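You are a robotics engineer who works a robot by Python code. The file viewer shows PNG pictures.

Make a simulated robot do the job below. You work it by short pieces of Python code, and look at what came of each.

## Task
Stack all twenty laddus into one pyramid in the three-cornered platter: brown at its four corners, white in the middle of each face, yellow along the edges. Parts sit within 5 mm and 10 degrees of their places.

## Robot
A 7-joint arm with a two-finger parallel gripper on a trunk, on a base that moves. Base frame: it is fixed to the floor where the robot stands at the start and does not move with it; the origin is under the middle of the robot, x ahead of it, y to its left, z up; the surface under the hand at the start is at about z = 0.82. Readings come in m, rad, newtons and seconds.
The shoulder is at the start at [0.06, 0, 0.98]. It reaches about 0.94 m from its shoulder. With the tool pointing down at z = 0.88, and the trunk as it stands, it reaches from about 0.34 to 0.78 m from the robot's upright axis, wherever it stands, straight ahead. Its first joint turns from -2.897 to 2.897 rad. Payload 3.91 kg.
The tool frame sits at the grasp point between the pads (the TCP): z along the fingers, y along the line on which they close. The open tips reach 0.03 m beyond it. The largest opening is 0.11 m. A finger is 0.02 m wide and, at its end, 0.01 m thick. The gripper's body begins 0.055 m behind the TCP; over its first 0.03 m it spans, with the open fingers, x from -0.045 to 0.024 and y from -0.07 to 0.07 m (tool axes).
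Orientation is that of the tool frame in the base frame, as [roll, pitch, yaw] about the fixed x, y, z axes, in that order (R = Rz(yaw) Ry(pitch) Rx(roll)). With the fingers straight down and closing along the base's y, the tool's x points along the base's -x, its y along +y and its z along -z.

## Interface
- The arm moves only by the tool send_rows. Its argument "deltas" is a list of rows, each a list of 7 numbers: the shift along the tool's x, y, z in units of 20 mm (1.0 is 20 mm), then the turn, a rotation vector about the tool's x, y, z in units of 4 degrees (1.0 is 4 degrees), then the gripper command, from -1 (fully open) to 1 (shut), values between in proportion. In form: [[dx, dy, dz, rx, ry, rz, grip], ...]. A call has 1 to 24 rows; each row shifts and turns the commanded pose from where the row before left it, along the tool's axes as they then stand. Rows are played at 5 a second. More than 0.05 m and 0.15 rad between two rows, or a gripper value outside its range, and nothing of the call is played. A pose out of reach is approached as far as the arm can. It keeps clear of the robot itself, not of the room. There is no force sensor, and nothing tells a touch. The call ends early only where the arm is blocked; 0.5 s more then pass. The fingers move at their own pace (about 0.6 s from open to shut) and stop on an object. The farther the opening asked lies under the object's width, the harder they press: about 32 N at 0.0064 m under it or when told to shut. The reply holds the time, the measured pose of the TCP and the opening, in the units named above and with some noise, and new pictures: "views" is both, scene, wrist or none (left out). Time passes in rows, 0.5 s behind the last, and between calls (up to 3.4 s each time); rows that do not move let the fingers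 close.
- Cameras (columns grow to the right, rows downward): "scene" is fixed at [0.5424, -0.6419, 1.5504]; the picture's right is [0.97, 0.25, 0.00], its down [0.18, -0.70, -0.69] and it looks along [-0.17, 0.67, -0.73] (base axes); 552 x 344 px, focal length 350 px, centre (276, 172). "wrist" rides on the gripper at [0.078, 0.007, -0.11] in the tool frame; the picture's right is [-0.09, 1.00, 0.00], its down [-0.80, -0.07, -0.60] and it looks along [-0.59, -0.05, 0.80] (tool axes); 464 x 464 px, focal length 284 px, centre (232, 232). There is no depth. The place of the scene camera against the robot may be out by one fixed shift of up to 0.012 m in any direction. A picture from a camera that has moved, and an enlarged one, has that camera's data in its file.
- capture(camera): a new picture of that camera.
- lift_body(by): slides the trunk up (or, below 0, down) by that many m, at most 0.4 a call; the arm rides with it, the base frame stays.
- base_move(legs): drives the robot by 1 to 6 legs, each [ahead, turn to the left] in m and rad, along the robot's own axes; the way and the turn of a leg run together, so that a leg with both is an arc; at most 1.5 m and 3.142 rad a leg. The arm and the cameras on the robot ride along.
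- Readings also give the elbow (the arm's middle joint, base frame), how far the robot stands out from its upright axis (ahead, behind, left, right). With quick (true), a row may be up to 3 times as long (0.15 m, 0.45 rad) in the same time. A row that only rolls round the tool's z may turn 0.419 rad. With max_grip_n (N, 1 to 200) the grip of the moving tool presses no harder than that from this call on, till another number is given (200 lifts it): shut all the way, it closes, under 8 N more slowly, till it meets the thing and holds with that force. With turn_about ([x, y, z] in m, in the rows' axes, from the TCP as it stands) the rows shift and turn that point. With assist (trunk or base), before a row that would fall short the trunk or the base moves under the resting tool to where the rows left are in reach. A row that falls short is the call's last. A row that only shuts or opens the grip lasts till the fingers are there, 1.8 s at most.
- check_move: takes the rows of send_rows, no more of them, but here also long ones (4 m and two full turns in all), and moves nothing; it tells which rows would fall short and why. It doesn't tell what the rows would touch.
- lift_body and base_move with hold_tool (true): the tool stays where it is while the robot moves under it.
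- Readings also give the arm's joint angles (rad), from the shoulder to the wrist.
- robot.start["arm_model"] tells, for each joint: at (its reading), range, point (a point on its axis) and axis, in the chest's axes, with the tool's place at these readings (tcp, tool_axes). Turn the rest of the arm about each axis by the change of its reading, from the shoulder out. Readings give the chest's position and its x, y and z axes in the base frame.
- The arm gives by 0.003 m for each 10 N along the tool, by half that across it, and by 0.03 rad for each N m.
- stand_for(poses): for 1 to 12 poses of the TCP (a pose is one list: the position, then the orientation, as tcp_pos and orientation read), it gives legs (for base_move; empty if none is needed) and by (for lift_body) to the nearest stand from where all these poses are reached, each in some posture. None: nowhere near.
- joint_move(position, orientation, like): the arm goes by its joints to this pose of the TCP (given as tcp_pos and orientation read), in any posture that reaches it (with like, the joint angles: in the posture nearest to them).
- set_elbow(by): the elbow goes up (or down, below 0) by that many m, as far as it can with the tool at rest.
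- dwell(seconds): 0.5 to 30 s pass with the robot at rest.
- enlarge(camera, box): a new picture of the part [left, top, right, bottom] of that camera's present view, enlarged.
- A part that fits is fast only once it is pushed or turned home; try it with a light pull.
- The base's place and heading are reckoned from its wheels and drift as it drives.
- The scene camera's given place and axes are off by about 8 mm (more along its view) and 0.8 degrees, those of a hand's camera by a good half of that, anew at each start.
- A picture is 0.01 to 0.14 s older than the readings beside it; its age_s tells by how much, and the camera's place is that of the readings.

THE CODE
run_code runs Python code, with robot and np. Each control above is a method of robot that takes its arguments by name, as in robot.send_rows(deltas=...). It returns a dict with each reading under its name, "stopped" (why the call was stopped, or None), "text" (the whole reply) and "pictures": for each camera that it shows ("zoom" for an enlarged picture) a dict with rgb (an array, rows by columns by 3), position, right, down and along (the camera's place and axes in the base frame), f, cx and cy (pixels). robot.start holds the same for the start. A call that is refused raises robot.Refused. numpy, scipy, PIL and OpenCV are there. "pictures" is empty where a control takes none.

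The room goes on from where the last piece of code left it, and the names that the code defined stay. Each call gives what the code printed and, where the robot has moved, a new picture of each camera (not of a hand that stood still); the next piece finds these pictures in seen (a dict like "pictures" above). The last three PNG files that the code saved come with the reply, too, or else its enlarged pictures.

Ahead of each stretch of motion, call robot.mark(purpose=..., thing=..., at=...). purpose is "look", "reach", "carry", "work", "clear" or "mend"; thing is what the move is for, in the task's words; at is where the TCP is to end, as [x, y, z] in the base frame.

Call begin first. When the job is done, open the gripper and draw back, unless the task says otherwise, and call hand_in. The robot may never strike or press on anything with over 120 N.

Request:
begin()

```text
The code runs in /workdir/runs/start0.
t: 0.0
tcp_pos: [0.414, 0.0149, 1.1375]
orientation: [-3.14, -0.003, 3.14]
gripper_width: 0.1099
joint angles: [-0.063, -0.112, -0.019, 1.841, -0.002, 1.407, 0.044]
elbow: [0.0554, -0.0018, 1.3608]
trunk travel left (down, up): [-0.425, 0.185]
robot x, y, heading: [0.0014, 0.0013, 0.003]
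stands out: [0.458, 0.25, 0.258, 0.258]
chest position: [0.0049, 0.0004, 0.9815]
chest axes: [[1.0, 0.0, -0.0053], [0.0, 1.0, -0.0001], [0.0053, 0.0001, 1.0]]
at 0 s; pictures: scene, wrist
```

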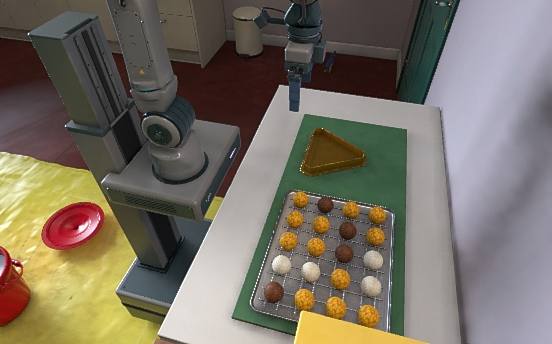

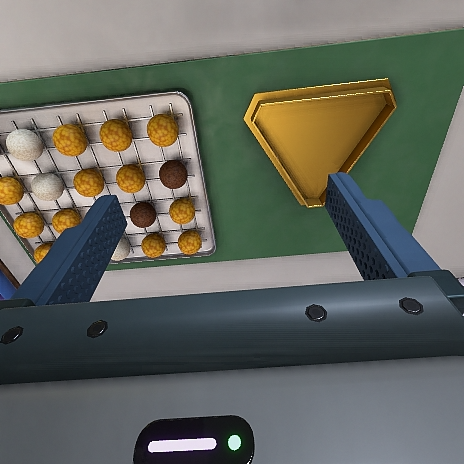

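```python
import numpy as np, cv2, json
from PIL import Image
print(robot.start.keys())
print(robot.start['arm_model'])
for k,v in robot.start['pictures'].items():
    print(k,{a:b for a,b in v.items() if a!='rgb'})
z1=robot.enlarge(camera='scene',box=[280,110,390,190])
z2=robot.enlarge(camera='scene',box=[235,175,415,344])
z3=robot.enlarge(camera='wrist',box=[230,60,410,240])
for z in (z1,z2,z3):
    print(z['text'])
    for k,v in z['pictures'].items():
        print(k,v['rgb'].shape,{a:b for a,b in v.items() if a!='rgb'})
```

```text
dict_keys(['stopped', 'text', 't', 'tcp_pos', 'orientation', 'gripper_width', 'joint angles', 'elbow', 'trunk travel left (down, up)', 'robot x, y, heading', 'stands out', 'chest position', 'chest axes', 'pictures', 'arm_model'])
{'at': [-0.06283, -0.11188, -0.01902, 1.8415, -0.00244, 1.40761, 0.04433], 'range': [[-2.86234, 2.86234], [-1.46608, 2.05949], [-2.56563, 2.56563], [0.03491, 2.56563], [-2.86234, 2.86234], [-2.00713, 2.00713], [-3.00197, 3.00197]], 'point': [[0.0557, -0.0001, -0.1606], [0.0548, -0.0001, -0.0006], [0.0415, -0.0009, 0.1126], [0.048, -0.0011, 0.3812], [0.1644, 0.004, 0.4014], [0.3993, 0.0144, 0.365], [0.4, 0.0144, 0.295]], 'axis': [[0.0053, 0.0001, -1.0], [-0.0628, 0.998, -0.0003], [-0.1166, -0.0071, 0.9932], [-0.044, 0.999, 0.002], [0.9873, 0.0438, -0.153], [-0.0444, 0.999, -0.0004], [0.0096, 0.0, -1.0]], 'slides': [False, False, False, False, False, False, False], 'tcp': [0.4013, 0.0144, 0.16], 'tool_axes': [[-1.0, 0.0, -0.0096], [0.0, 1.0, 0.0], [0.0096, 0.0, -1.0]]}
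scene {'position': array([ 0.5424, -0.6419,  1.5504]), 'right': array([0.9675, 0.2527, 0.    ]), 'down': array([ 0.1834, -0.7021, -0.688 ]), 'along': array([-0.1739,  0.6657, -0.7257]), 'f': 350.1, 'cx': 276.0, 'cy': 172.0, 'age_s': 0.084}
wrist {'position': array([0.3351, 0.0214, 1.2466]), 'right': array([ 8.89e-02,  9.96e-01, -7.00e-04]), 'down': array([ 0.802 , -0.0712,  0.593 ]), 'along': array([ 0.5906, -0.0533, -0.8053]), 'f': 284.4, 'cx': 232.0, 'cy': 232.0, 'age_s': 0.091}
4.30 times; it has an f, cx and cy of its own
zoom (344, 552, 3) {'position': array([ 0.5424, -0.6419,  1.5504]), 'right': array([0.9675, 0.2527, 0.    ]), 'down': array([ 0.1834, -0.7021, -0.688 ]), 'along': array([-0.1739,  0.6657, -0.7257]), 'f': 1505.5, 'cx': 22.3, 'cy': 266.6, 'age_s': 0.084}
2.04 times; it has an f, cx and cy of its own
zoom (344, 552, 3) {'position': array([ 0.5424, -0.6419,  1.5504]), 'right': array([0.9675, 0.2527, 0.    ]), 'down': array([ 0.1834, -0.7021, -0.688 ]), 'along': array([-0.1739,  0.6657, -0.7257]), 'f': 712.7, 'cx': 176.3, 'cy': -6.1, 'age_s': 0.084}
2.58 times; it has an f, cx and cy of its own
zoom (464, 464, 3) {'position': array([0.3351, 0.0214, 1.2466]), 'right': array([ 8.89e-02,  9.96e-01, -7.00e-04]), 'down': array([ 0.802 , -0.0712,  0.593 ]), 'along': array([ 0.5906, -0.0533, -0.8053]), 'f': 733.1, 'cx': 5.2, 'cy': 443.4, 'age_s': 0.091}
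at 0 s; pictures: 002_zoom.png, 003_zoom.png, 004_zoom.png
```

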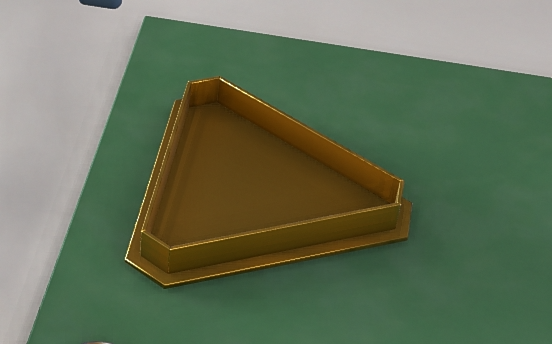

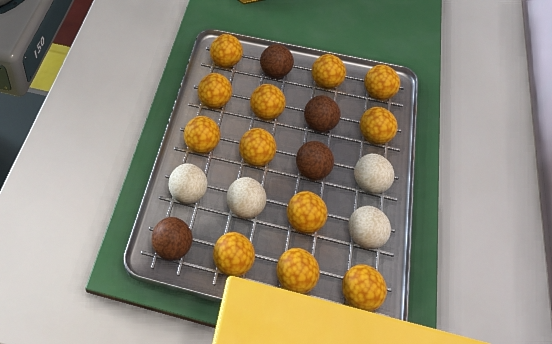

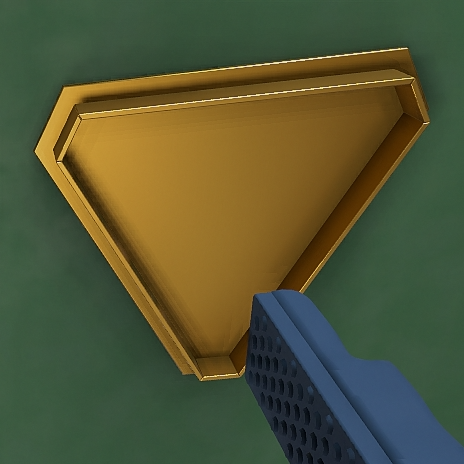

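```python
import pickle,os
S={}
S['sc0']=robot.start['pictures']['scene']; S['wr0']=robot.start['pictures']['wrist']
S['z1']=z1['pictures']['zoom'];S['z2']=z2['pictures']['zoom'];S['z3']=z3['pictures']['zoom']
def save(p,name,scale=2):
    im=Image.fromarray(p['rgb'] if isinstance(p,dict) else p)
    im=im.resize((im.width*scale,im.height*scale),Image.BICUBIC); im.save(name)
S['z4']=robot.enlarge(camera='wrist',box=[0,80,230,310])['pictures']['zoom']
S['z5']=robot.enlarge(camera='scene',box=[200,200,552,344])['pictures']['zoom']
save(S['z4'],'a.png');save(S['z5'],'b.png');save(S['sc0'],'c.png')
```

```text
at 0 s; pictures: a.png, b.png, c.png
```

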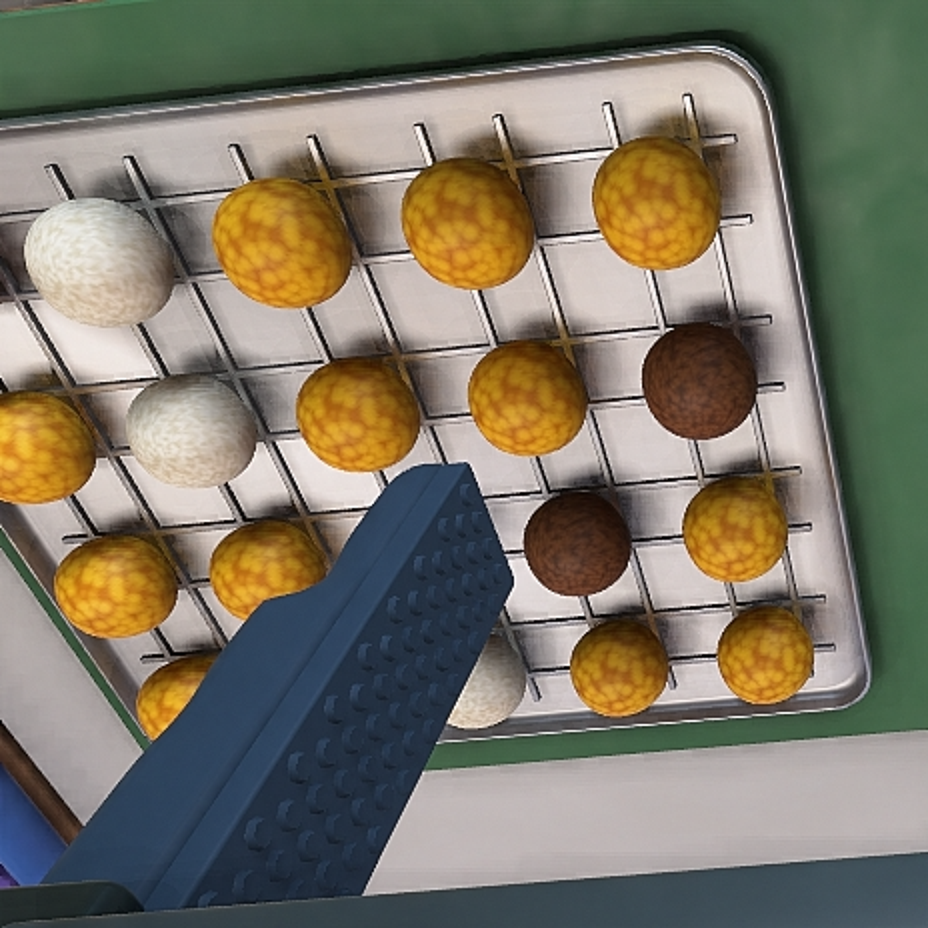

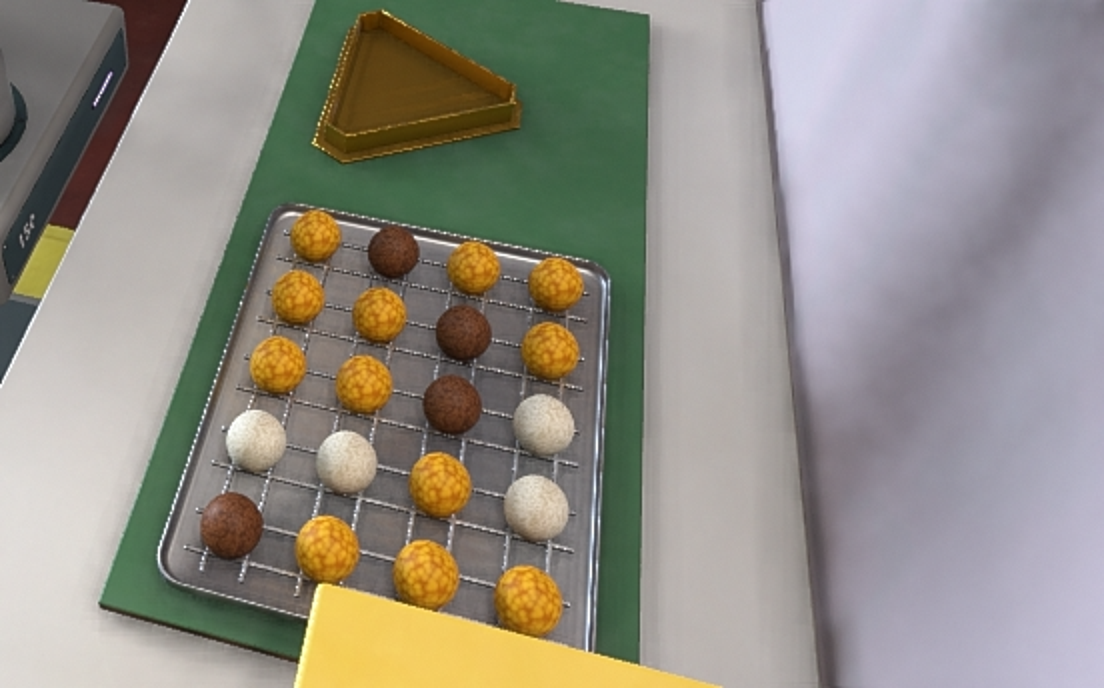

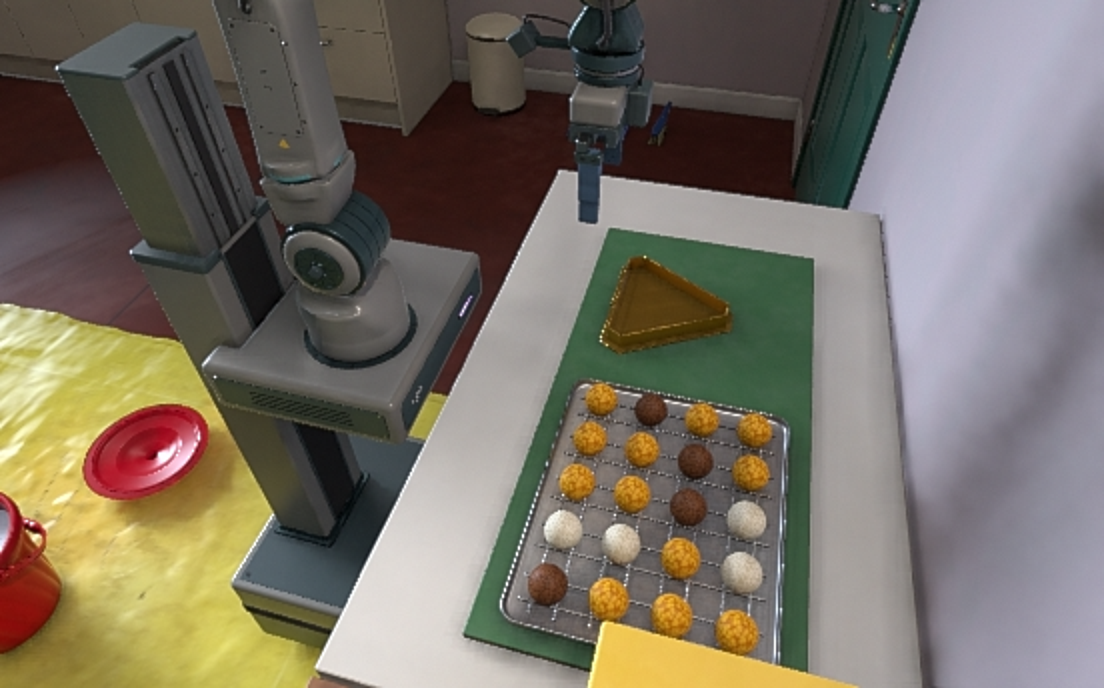

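```python
from scipy.optimize import least_squares
from scipy.spatial.transform import Rotation as Rot
from scipy import ndimage as ndi
def axes(p):
    M=np.array([p['right'],p['down'],p['along']],float).T
    U,_,Vt=np.linalg.svd(M); return U@Vt
def ray(p,u,v):
    u=np.asarray(u,float);v=np.asarray(v,float)
    d=np.stack([(u-p['cx'])/p['f'],(v-p['cy'])/p['f'],np.ones_like(u)],-1)@axes(p).T
    return d/np.linalg.norm(d,axis=-1,keepdims=True)
def proj(p,X):
    q=(np.asarray(X,float)-p['position'])@axes(p)
    return np.stack([p['cx']+p['f']*q[...,0]/q[...,2],p['cy']+p['f']*q[...,1]/q[...,2]],-1)
def onz(p,u,v,z):
    d=ray(p,u,v); t=(z-p['position'][2])/d[...,2]
    return p['position']+d*t[...,None] if d.ndim>1 else p['position']+d*t
def tri(obs):
    A=np.zeros((3,3));b=np.zeros(3)
    for o,d in obs:
        M=np.eye(3)-np.outer(d,d);A+=M;b+=M@o
    X=np.linalg.solve(A,b)
    return X,[np.linalg.norm((np.eye(3)-np.outer(d,d))@(X-o)) for o,d in obs]
sc_px={ (0,0):(226,51),(1,0):(277,61),(2,0):(329,72),(3,0):(382,82),
(0,1):(215,91),(1,1):(268,102),(2,1):(322,113),(3,1):(379,125),
(0,2):(202,134),(1,2):(258,147),(2,2):(315,160),(3,2):(373,173),
(0,3):(188,183),(1,3):(246,198),(2,3):(307,212),(3,3):(369,227),
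(0,4):(172,239),(1,4):(234,254),(2,4):(298,270),(3,4):(364,287)}
col={k:'Y' for k in sc_px}
for k in [(1,0),(2,1),(2,2),(0,4)]: col[k]='B'
for k in [(3,2),(0,3),(1,3),(3,3)]: col[k]='W'
wr_px={(0,0):(656,203),(0,1):(468,223),(0,2):(283,243),(0,3):(99,262),(1,0):(699,380),(1,1):(527,398),(1,2):(358,414),(1,3):(191,430),(2,0):(735,529),(2,1):(577,543),(2,4):(115,586),(3,0):(765,654),(3,1):(619,668)}
for k,(u,v) in wr_px.items():
    X,e=tri([(S['z2']['position'],ray(S['z2'],*sc_px[k])),(S['z4']['position'],ray(S['z4'],u/2,v/2))])
    print(k,col[k],X.round(4),np.round(e,4))
```

```text
(0, 0) Y [ 0.453  -0.0822  0.8489] [0.0077 0.0077]
(0, 1) Y [ 0.4531 -0.1473  0.8516] [0.0077 0.0077]
(0, 2) Y [ 0.4525 -0.2112  0.8554] [0.0072 0.0072]
(0, 3) W [ 0.4524 -0.2755  0.8579] [0.007 0.007]
(1, 0) B [ 0.5185 -0.0817  0.848 ] [0.0071 0.0071]
(1, 1) Y [ 0.5182 -0.1472  0.8513] [0.0068 0.0068]
(1, 2) Y [ 0.5176 -0.2116  0.8541] [0.0067 0.0067]
(1, 3) W [ 0.5168 -0.2762  0.8561] [0.0059 0.0059]
(2, 0) Y [ 0.5844 -0.0816  0.8469] [0.0059 0.0059]
(2, 1) B [ 0.5827 -0.1466  0.8511] [0.0058 0.0058]
(2, 4) Y [ 0.5811 -0.3398  0.8587] [0.0052 0.0052]
(3, 0) Y [ 0.6492 -0.081   0.8475] [0.0051 0.0051]
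(3, 1) Y [ 0.6488 -0.1464  0.8509] [0.0052 0.0052]
at 0 s; pictures: none, as the robot has not moved
```

```python
rs=[robot.capture(camera='wrist') for i in range(6)]
print(rs[0]['text']); print(rs[0].keys())
for r in rs:
    p=r['pictures']['wrist']; print(p['position'],p['right'],p['along'],r.get('tcp_pos'))
def zoom(cam,box):
    return robot.enlarge(camera=cam,box=[int(round(b)) for b in box])['pictures']['zoom']
S['zf']=zoom('scene',[255,20,345,120])
S['zp']=zoom('scene',[290,122,380,180])
S['zf2']=zoom('wrist',[300,160,464,324])
save(S['zf'],'a.png');save(S['zp'],'b.png');save(S['zf2'],'c.png')
```

```text
taken
dict_keys(['stopped', 'text', 'taken', 'pictures'])
[0.3351 0.0214 1.2466] [ 8.89e-02  9.96e-01 -7.00e-04] [ 0.5906 -0.0533 -0.8053] None
[0.3351 0.0214 1.2466] [ 8.89e-02  9.96e-01 -7.00e-04] [ 0.5906 -0.0533 -0.8053] None
[0.3351 0.0214 1.2466] [ 8.89e-02  9.96e-01 -7.00e-04] [ 0.5906 -0.0533 -0.8053] None
[0.3351 0.0214 1.2466] [ 8.89e-02  9.96e-01 -7.00e-04] [ 0.5906 -0.0533 -0.8053] None
[0.3351 0.0214 1.2466] [ 8.89e-02  9.96e-01 -7.00e-04] [ 0.5906 -0.0533 -0.8053] None
[0.3351 0.0214 1.2466] [ 8.89e-02  9.96e-01 -7.00e-04] [ 0.5906 -0.0533 -0.8053] None
at 0 s; pictures: a.png, b.png, c.png
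```

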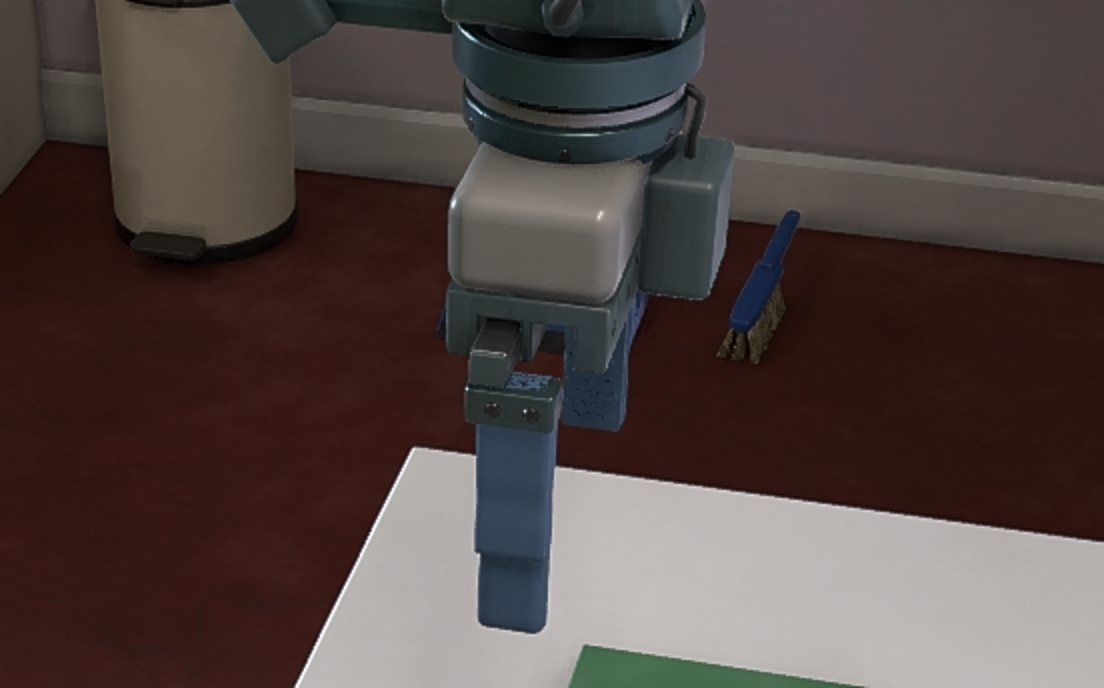

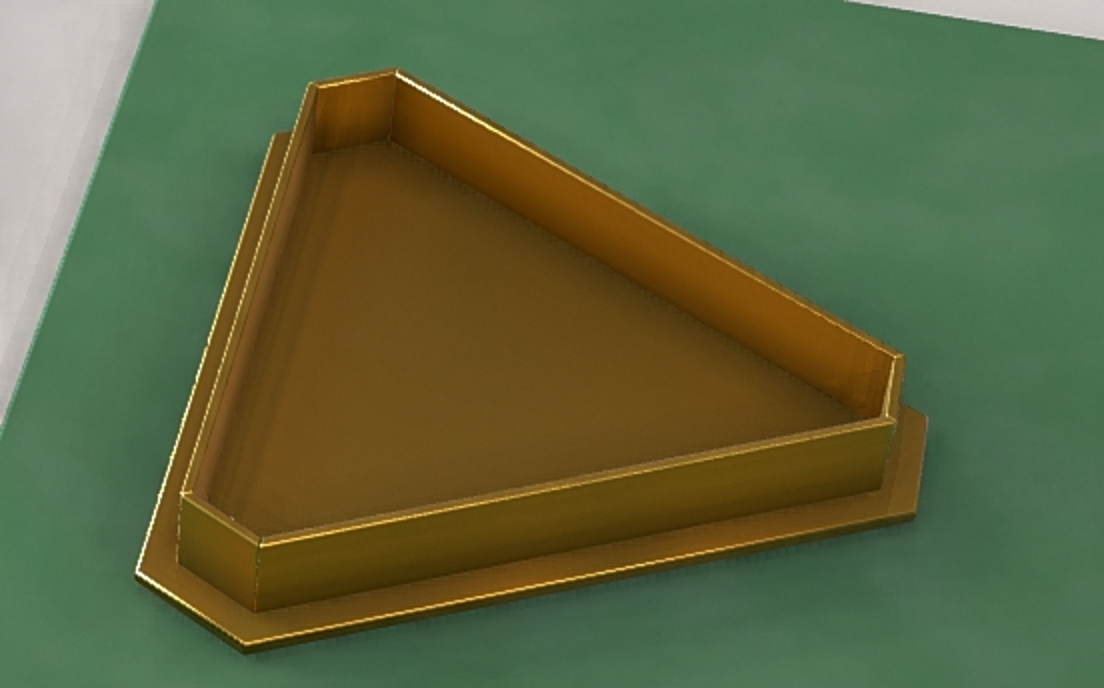

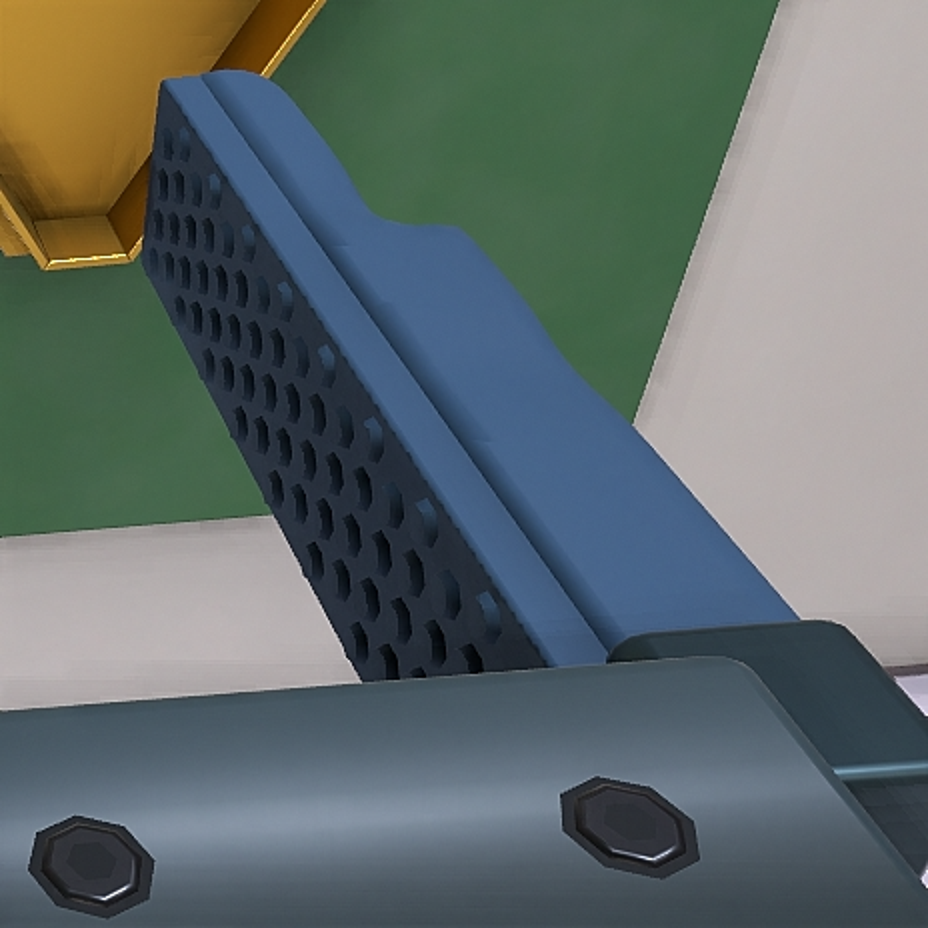

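```python
def basis(d):
    a=np.cross(d,[0,0,1.]); 
    if np.linalg.norm(a)<1e-3: a=np.cross(d,[1,0,0.])
    a/=np.linalg.norm(a); return a,np.cross(d,a)
def fit_cone(p,d0,al0,span=0.25,n=120,iters=3,dbg=None,skip=None):
    """outline of a sphere: direction d, half angle al"""
    lab=cv2.cvtColor(p['rgb'],cv2.COLOR_RGB2LAB).astype(np.float32)
    lab=cv2.GaussianBlur(lab,(0,0),1.0)
    W=np.array([0.6,1.5,1.5])
    d=np.array(d0,float);al=al0
    H_,W_=lab.shape[:2]
    rng=np.random.default_rng(0)
    for it in range(iters):
        a,b=basis(d)
        th=np.linspace(0,2*np.pi,n,endpoint=False)
        m=81
        als=al*(1+np.linspace(-span,span,m))
        dirs=np.cos(als)[None,:,None]*d+np.sin(als)[None,:,None]*(np.cos(th)[:,None,None]*a+np.sin(th)[:,None,None]*b)
        uv=proj(p,p['position']+dirs)
        ok=(uv[...,0].min(1)>1)&(uv[...,0].max(1)<W_-2)&(uv[...,1].min(1)>1)&(uv[...,1].max(1)<H_-2)
        if skip is not None: ok&=~skip(uv[:,m//2])
        val=np.stack([ndi.map_coordinates(lab[...,c],[uv[...,1]-0.5,uv[...,0]-0.5],order=1,mode='nearest') for c in range(3)],-1)*W
        g=np.linalg.norm(np.gradient(val,axis=1),axis=-1)
        g=ndi.gaussian_filter1d(g,1.0,axis=1)
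        j=g[:,2:-2].argmax(1)+2
        i=np.arange(n)
        den=g[i,j-1]-2*g[i,j]+g[i,j+1]; off=np.where(den<-1e-9,0.5*(g[i,j-1]-g[i,j+1])/np.minimum(den,-1e-9),0).clip(-1,1)
        aa=al*(1+(-span+2*span*(j+off)/(m-1)))
        P=np.cos(aa)[:,None]*d+np.sin(aa)[:,None]*(np.cos(th)[:,None]*a+np.sin(th)[:,None]*b)
        P=P[ok]
        if len(P)<12: return None
        tol=max(1.0/p['f'],al*0.012)
        best=None
        for _ in range(300):
            s=P[rng.choice(len(P),3,replace=False)]
            nn=np.cross(s[1]-s[0],s[2]-s[0]); 
            if np.linalg.norm(nn)<1e-14: continue
            nn/=np.linalg.norm(nn); nn*=np.sign(nn@d)
            A=np.arccos(np.clip(s[0]@nn,-1,1))
            if abs(A/al0-1)>0.2: continue
            e=np.abs(np.arccos(np.clip(P@nn,-1,1))-A); sc=np.clip(1-(e/tol/1.5)**2,0,None).sum()
            if best is None or sc>best[0]: best=(sc,nn,A,e<tol*1.5)
        if best is None: return None
        _,nn,A,inl=best
        a,b=basis(nn)
        def res(x,Q):
            dd=nn+x[0]*a+x[1]*b; dd/=np.linalg.norm(dd); return (np.arccos(np.clip(Q@dd,-1,1))-x[2])/tol
        x=least_squares(res,[0,0,A],args=(P[inl],),loss='soft_l1',f_scale=0.5,x_scale=1e-3).x
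        d=nn+x[0]*a+x[1]*b; d/=np.linalg.norm(d); al=x[2]
        span=max(span*0.5,0.07)
    e=res(x,P); inl=np.abs(e)<1.5
    if dbg is not None:
        im=p['rgb'].copy()
        for q,k in zip(proj(p,p['position']+P),inl): cv2.circle(im,(int(q[0]),int(q[1])),1,(0,255,0) if k else (255,0,0),-1)
        c=proj(p,p['position']+d); rr=int(al*p['f']*1.6)
        crop=cv2.getRectSubPix(im,(2*rr,2*rr),(float(c[0]),float(c[1])))
        dbg.append(cv2.resize(crop,(180,180),interpolation=cv2.INTER_AREA))
    return dict(d=d,al=al,frac=inl.sum()/n,rms=np.sqrt(np.mean(e[inl]**2))*tol*p['f'],dc=axes(p).T@d)
def sheet(l,name,cols=6):
    l=list(l)
    while len(l)%cols: l.append(np.zeros_like(l[0]))
    Image.fromarray(np.vstack([np.hstack(l[i:i+cols]) for i in range(0,len(l),cols)])).save(name)
def zoom_at(cam,base,d,al,minw=None):
    c=proj(base,base['position']+d)
    H_,W_=base['rgb'].shape[:2]
    hw=max(W_/12,al*base['f']*1.7*W_/H_*(1+((c[0]-base['cx'])**2+(c[1]-base['cy'])**2)/base['f']**2)); hh=hw*H_/W_
    hw=min(hw,W_/2);hh=min(hh,H_/2)
    x=np.clip(c[0],hw,W_-hw);y=np.clip(c[1],hh,H_-hh)
    return zoom(cam,[x-hw,y-hh,x+hw,y+hh])
dbg=[];SC={}
for k,(u,v) in sc_px.items():
    d=ray(S['z2'],u,v); X=onz(S['z2'],u,v,0.85); al=0.0215/np.linalg.norm(X-S['z2']['position'])
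    z=zoom_at('scene',S['sc0'],d,al)
    f=fit_cone(z,d,al,dbg=dbg); SC[k]=f
    print(k,col[k],round(f['al'],5),round(f['frac'],2),round(f['rms'],2))
sheet(dbg,'a.png',5)
dbg=[];W0={}
wr_px.update({(1,4):(35,446),(2,3):(268,570)})
for k,(u,v) in wr_px.items():
    d=ray(S['z4'],u/2,v/2); X=onz(S['z4'],u/2,v/2,0.85); al=0.0215/np.linalg.norm(X-S['z4']['position'])
    z=zoom_at('wrist',S['wr0'],d,al)
    f=fit_cone(z,d,al,dbg=dbg); W0[k]=f
    print(k,col[k],round(f['al'],5),round(f['frac'],2),round(f['rms'],2))
sheet(dbg,'b.png',5)
```

```text
(0, 0) Y 0.02293 0.73 0.6
(1, 0) B 0.02305 0.82 0.48
(2, 0) Y 0.02305 0.78 0.53
(3, 0) Y 0.023 0.83 0.49
(0, 1) Y 0.02397 0.76 0.56
(1, 1) Y 0.02408 0.83 0.58
(2, 1) B 0.02414 0.82 0.42
(3, 1) Y 0.02407 0.81 0.43
(0, 2) Y 0.02508 0.82 0.55
(1, 2) Y 0.02516 0.8 0.47
(2, 2) B 0.02527 0.87 0.57
(3, 2) W 0.02528 0.78 0.41
(0, 3) W 0.02623 0.74 0.53
(1, 3) W 0.02647 0.88 0.64
(2, 3) Y 0.02642 0.92 0.5
(3, 3) W 0.02641 0.85 0.47
(0, 4) B 0.02717 0.87 0.5
(1, 4) Y 0.0273 0.92 0.52
(2, 4) Y 0.02737 0.88 0.46
(3, 4) Y 0.02726 0.88 0.46
(0, 0) Y 0.05035 0.76 0.57
(0, 1) Y 0.04794 0.81 0.7
(0, 2) Y 0.04517 0.75 0.55
(0, 3) W 0.0422 0.68 0.52
(1, 0) B 0.04782 0.78 0.61
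(1, 1) Y 0.04576 0.82 0.65
(1, 2) Y 0.0433 0.74 0.61
(1, 3) W 0.04055 0.72 0.66
(2, 0) Y 0.04476 0.82 0.67
(2, 1) B 0.04319 0.82 0.59
(2, 4) Y 0.03609 0.84 0.63
(3, 0) Y 0.04159 0.85 0.65
(3, 1) Y 0.04022 0.82 0.63
(1, 4) Y 0.03812 0.46 0.56
(2, 3) Y 0.03967 0.57 0.52
at 0 s; pictures: a.png, b.png
```

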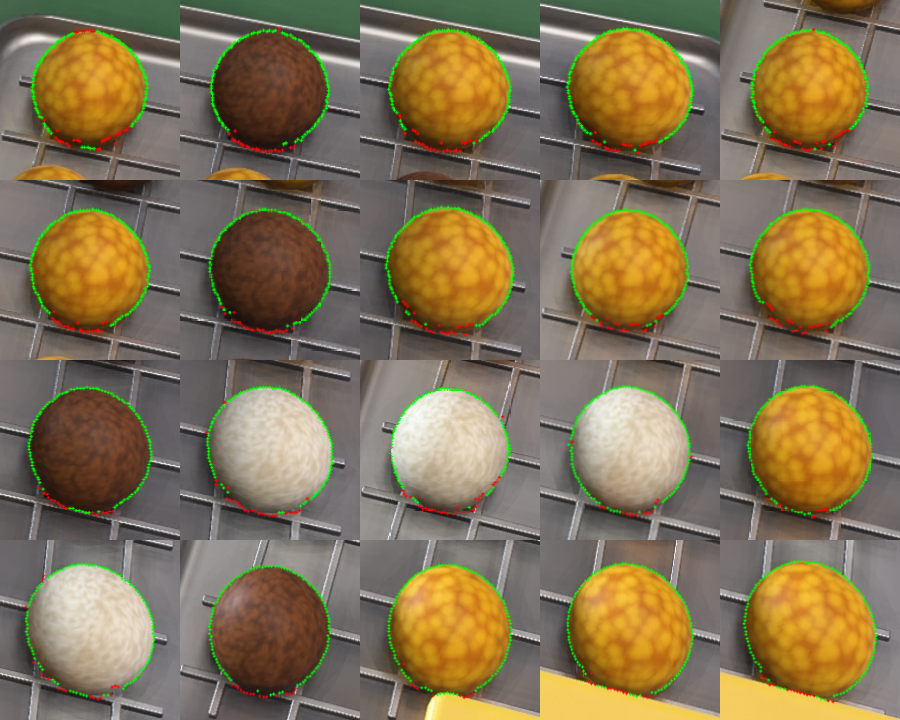

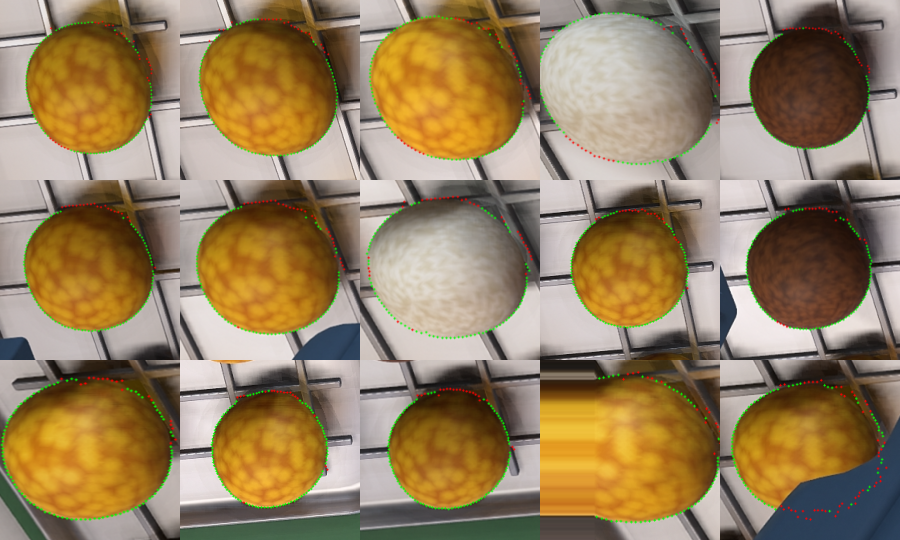

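```python
def gam(a,g=0.6): return (255*(a/255.)**g).astype(np.uint8)
za=zoom('scene',[262,243,354,300])
zb=zoom('wrist',[135,105,212,182])
zc=zoom('wrist',[0,110,90,200])
save(gam(za['rgb'],0.8),'a.png');save(gam(zb['rgb']),'b.png');save(gam(zc['rgb'],0.9),'c.png')
```

```text
at 0 s; pictures: a.png, b.png, c.png
```

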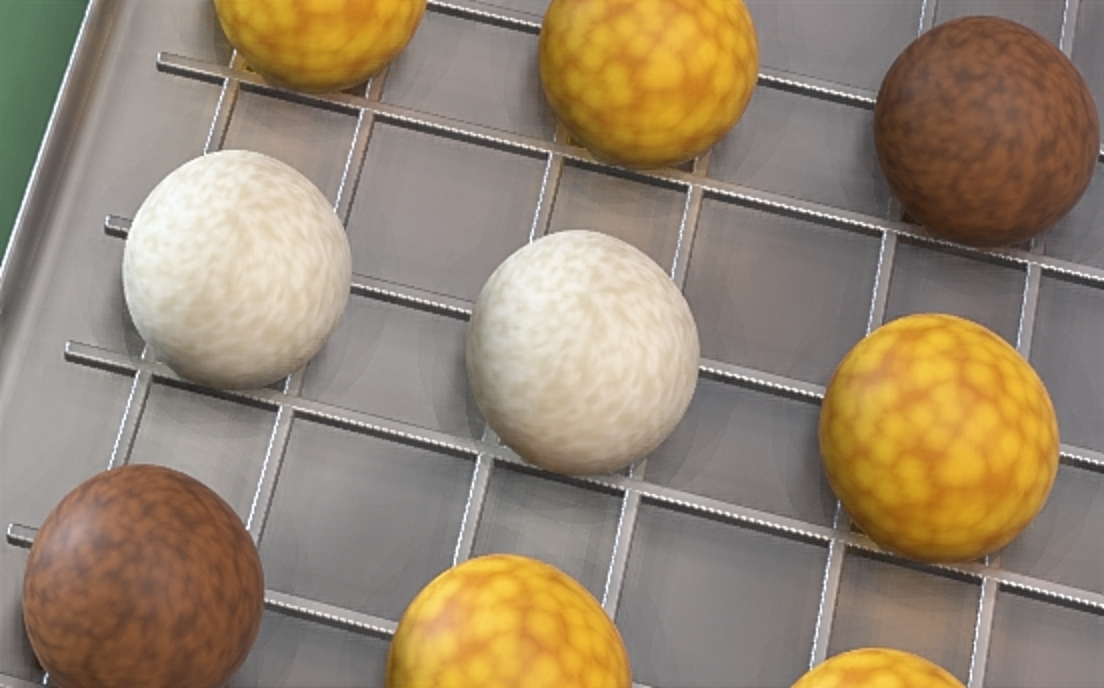

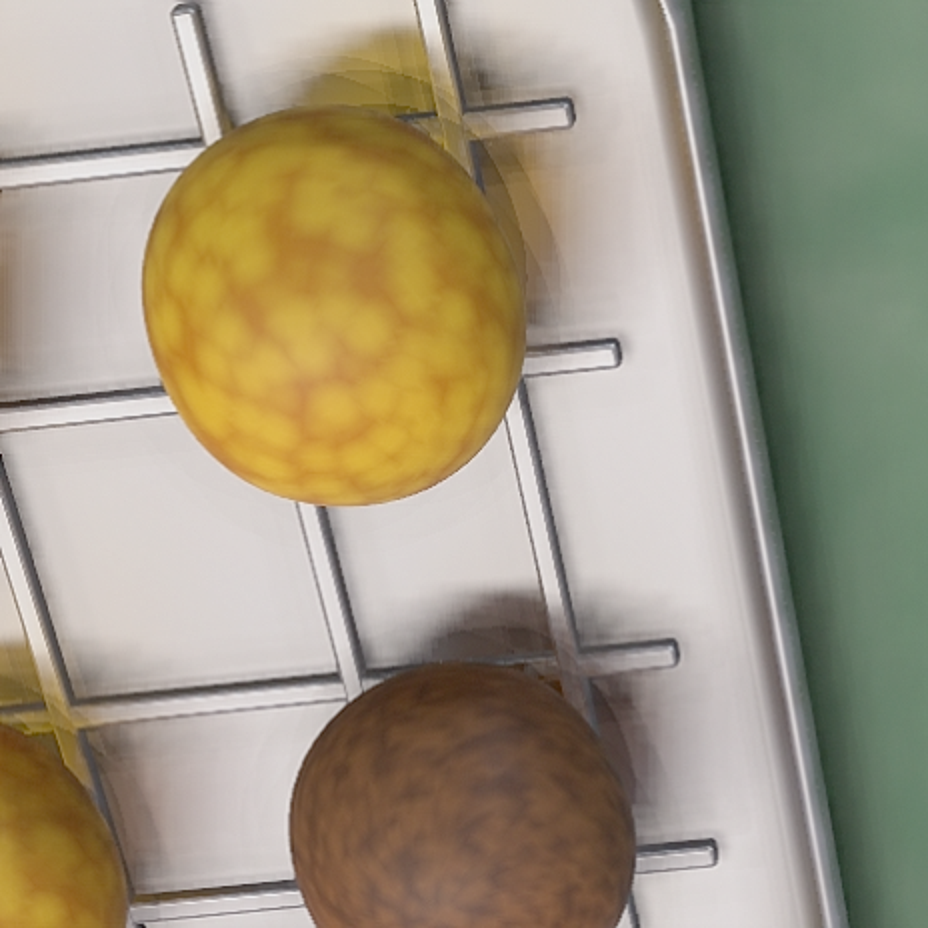

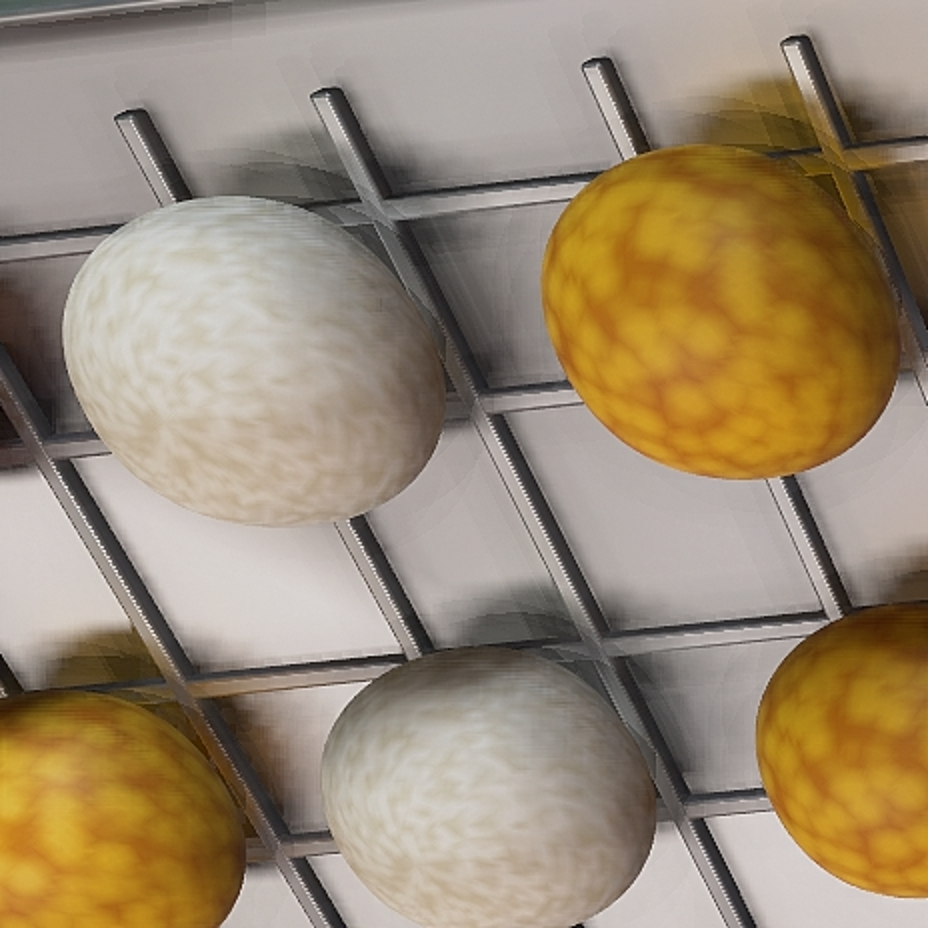

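```python
def draw_cone(im,p,d,al,scale=2,colr=(255,0,0),n=72):
    a,b=basis(d); th=np.linspace(0,2*np.pi,n,endpoint=False)
    P=np.cos(al)*d+np.sin(al)*(np.cos(th)[:,None]*a+np.sin(th)[:,None]*b)
    for q in proj(p,p['position']+P)*scale: cv2.circle(im,(int(q[0]),int(q[1])),1,colr,-1)
def up(p,scale=2,g=1.0): return cv2.resize(gam(p['rgb'],g),None,fx=scale,fy=scale,interpolation=cv2.INTER_CUBIC)
im=up(zc,2,0.8)
for k in W0: draw_cone(im,zc,W0[k]['d'],W0[k]['al'])
Image.fromarray(im).save('a.png')
im=up(za,2,0.8)
for k in SC: draw_cone(im,za,SC[k]['d'],SC[k]['al'])
Image.fromarray(im).save('b.png')
```

```text
at 0 s; pictures: a.png, b.png
```

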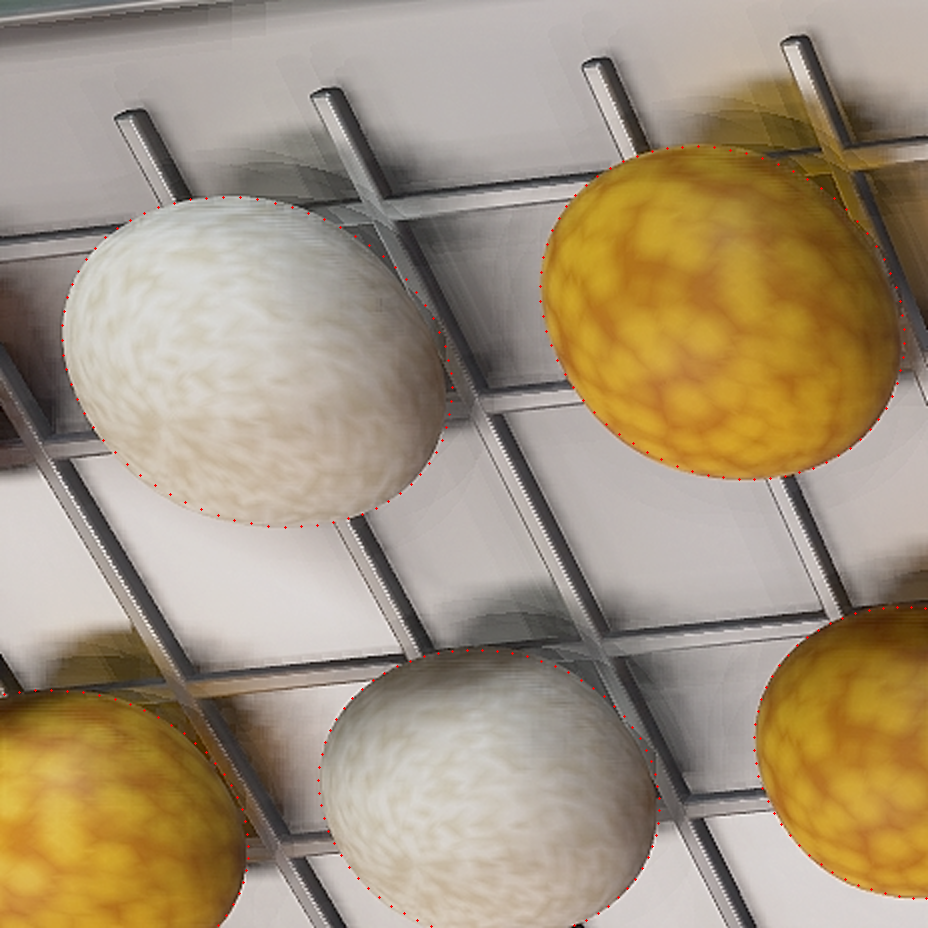

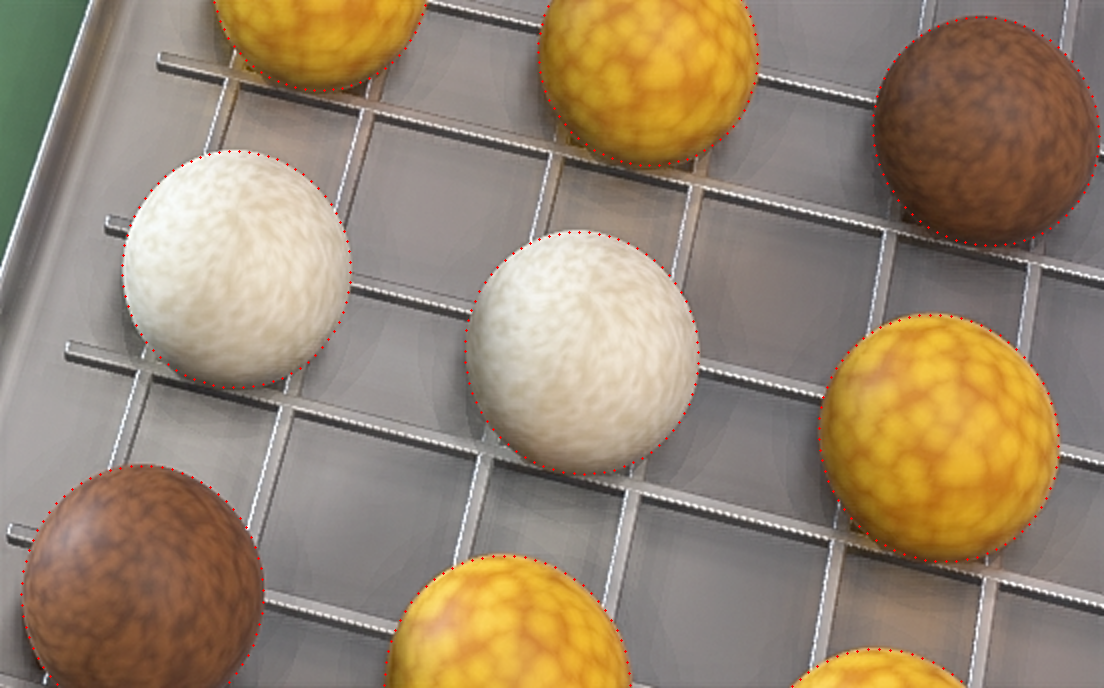

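```python
S['pc']=zoom('wrist',[235,70,312,147]);S['pa']=zoom('wrist',[330,62,407,139]);S['pb']=zoom('wrist',[285,155,362,232])
for k,n in (('pc','a'),('pa','b'),('pb','c')):
    Image.fromarray(up(S[k],2,0.8)).save(n+'.png'); print({a:b for a,b in S[k].items() if a in('f','cx','cy')})
```

```text
{'f': 1713.9, 'cx': -18.1, 'cy': 976.2}
{'f': 1713.9, 'cx': -590.5, 'cy': 1024.4}
{'f': 1713.9, 'cx': -319.4, 'cy': 464.0}
at 0 s; pictures: a.png, b.png, c.png
```

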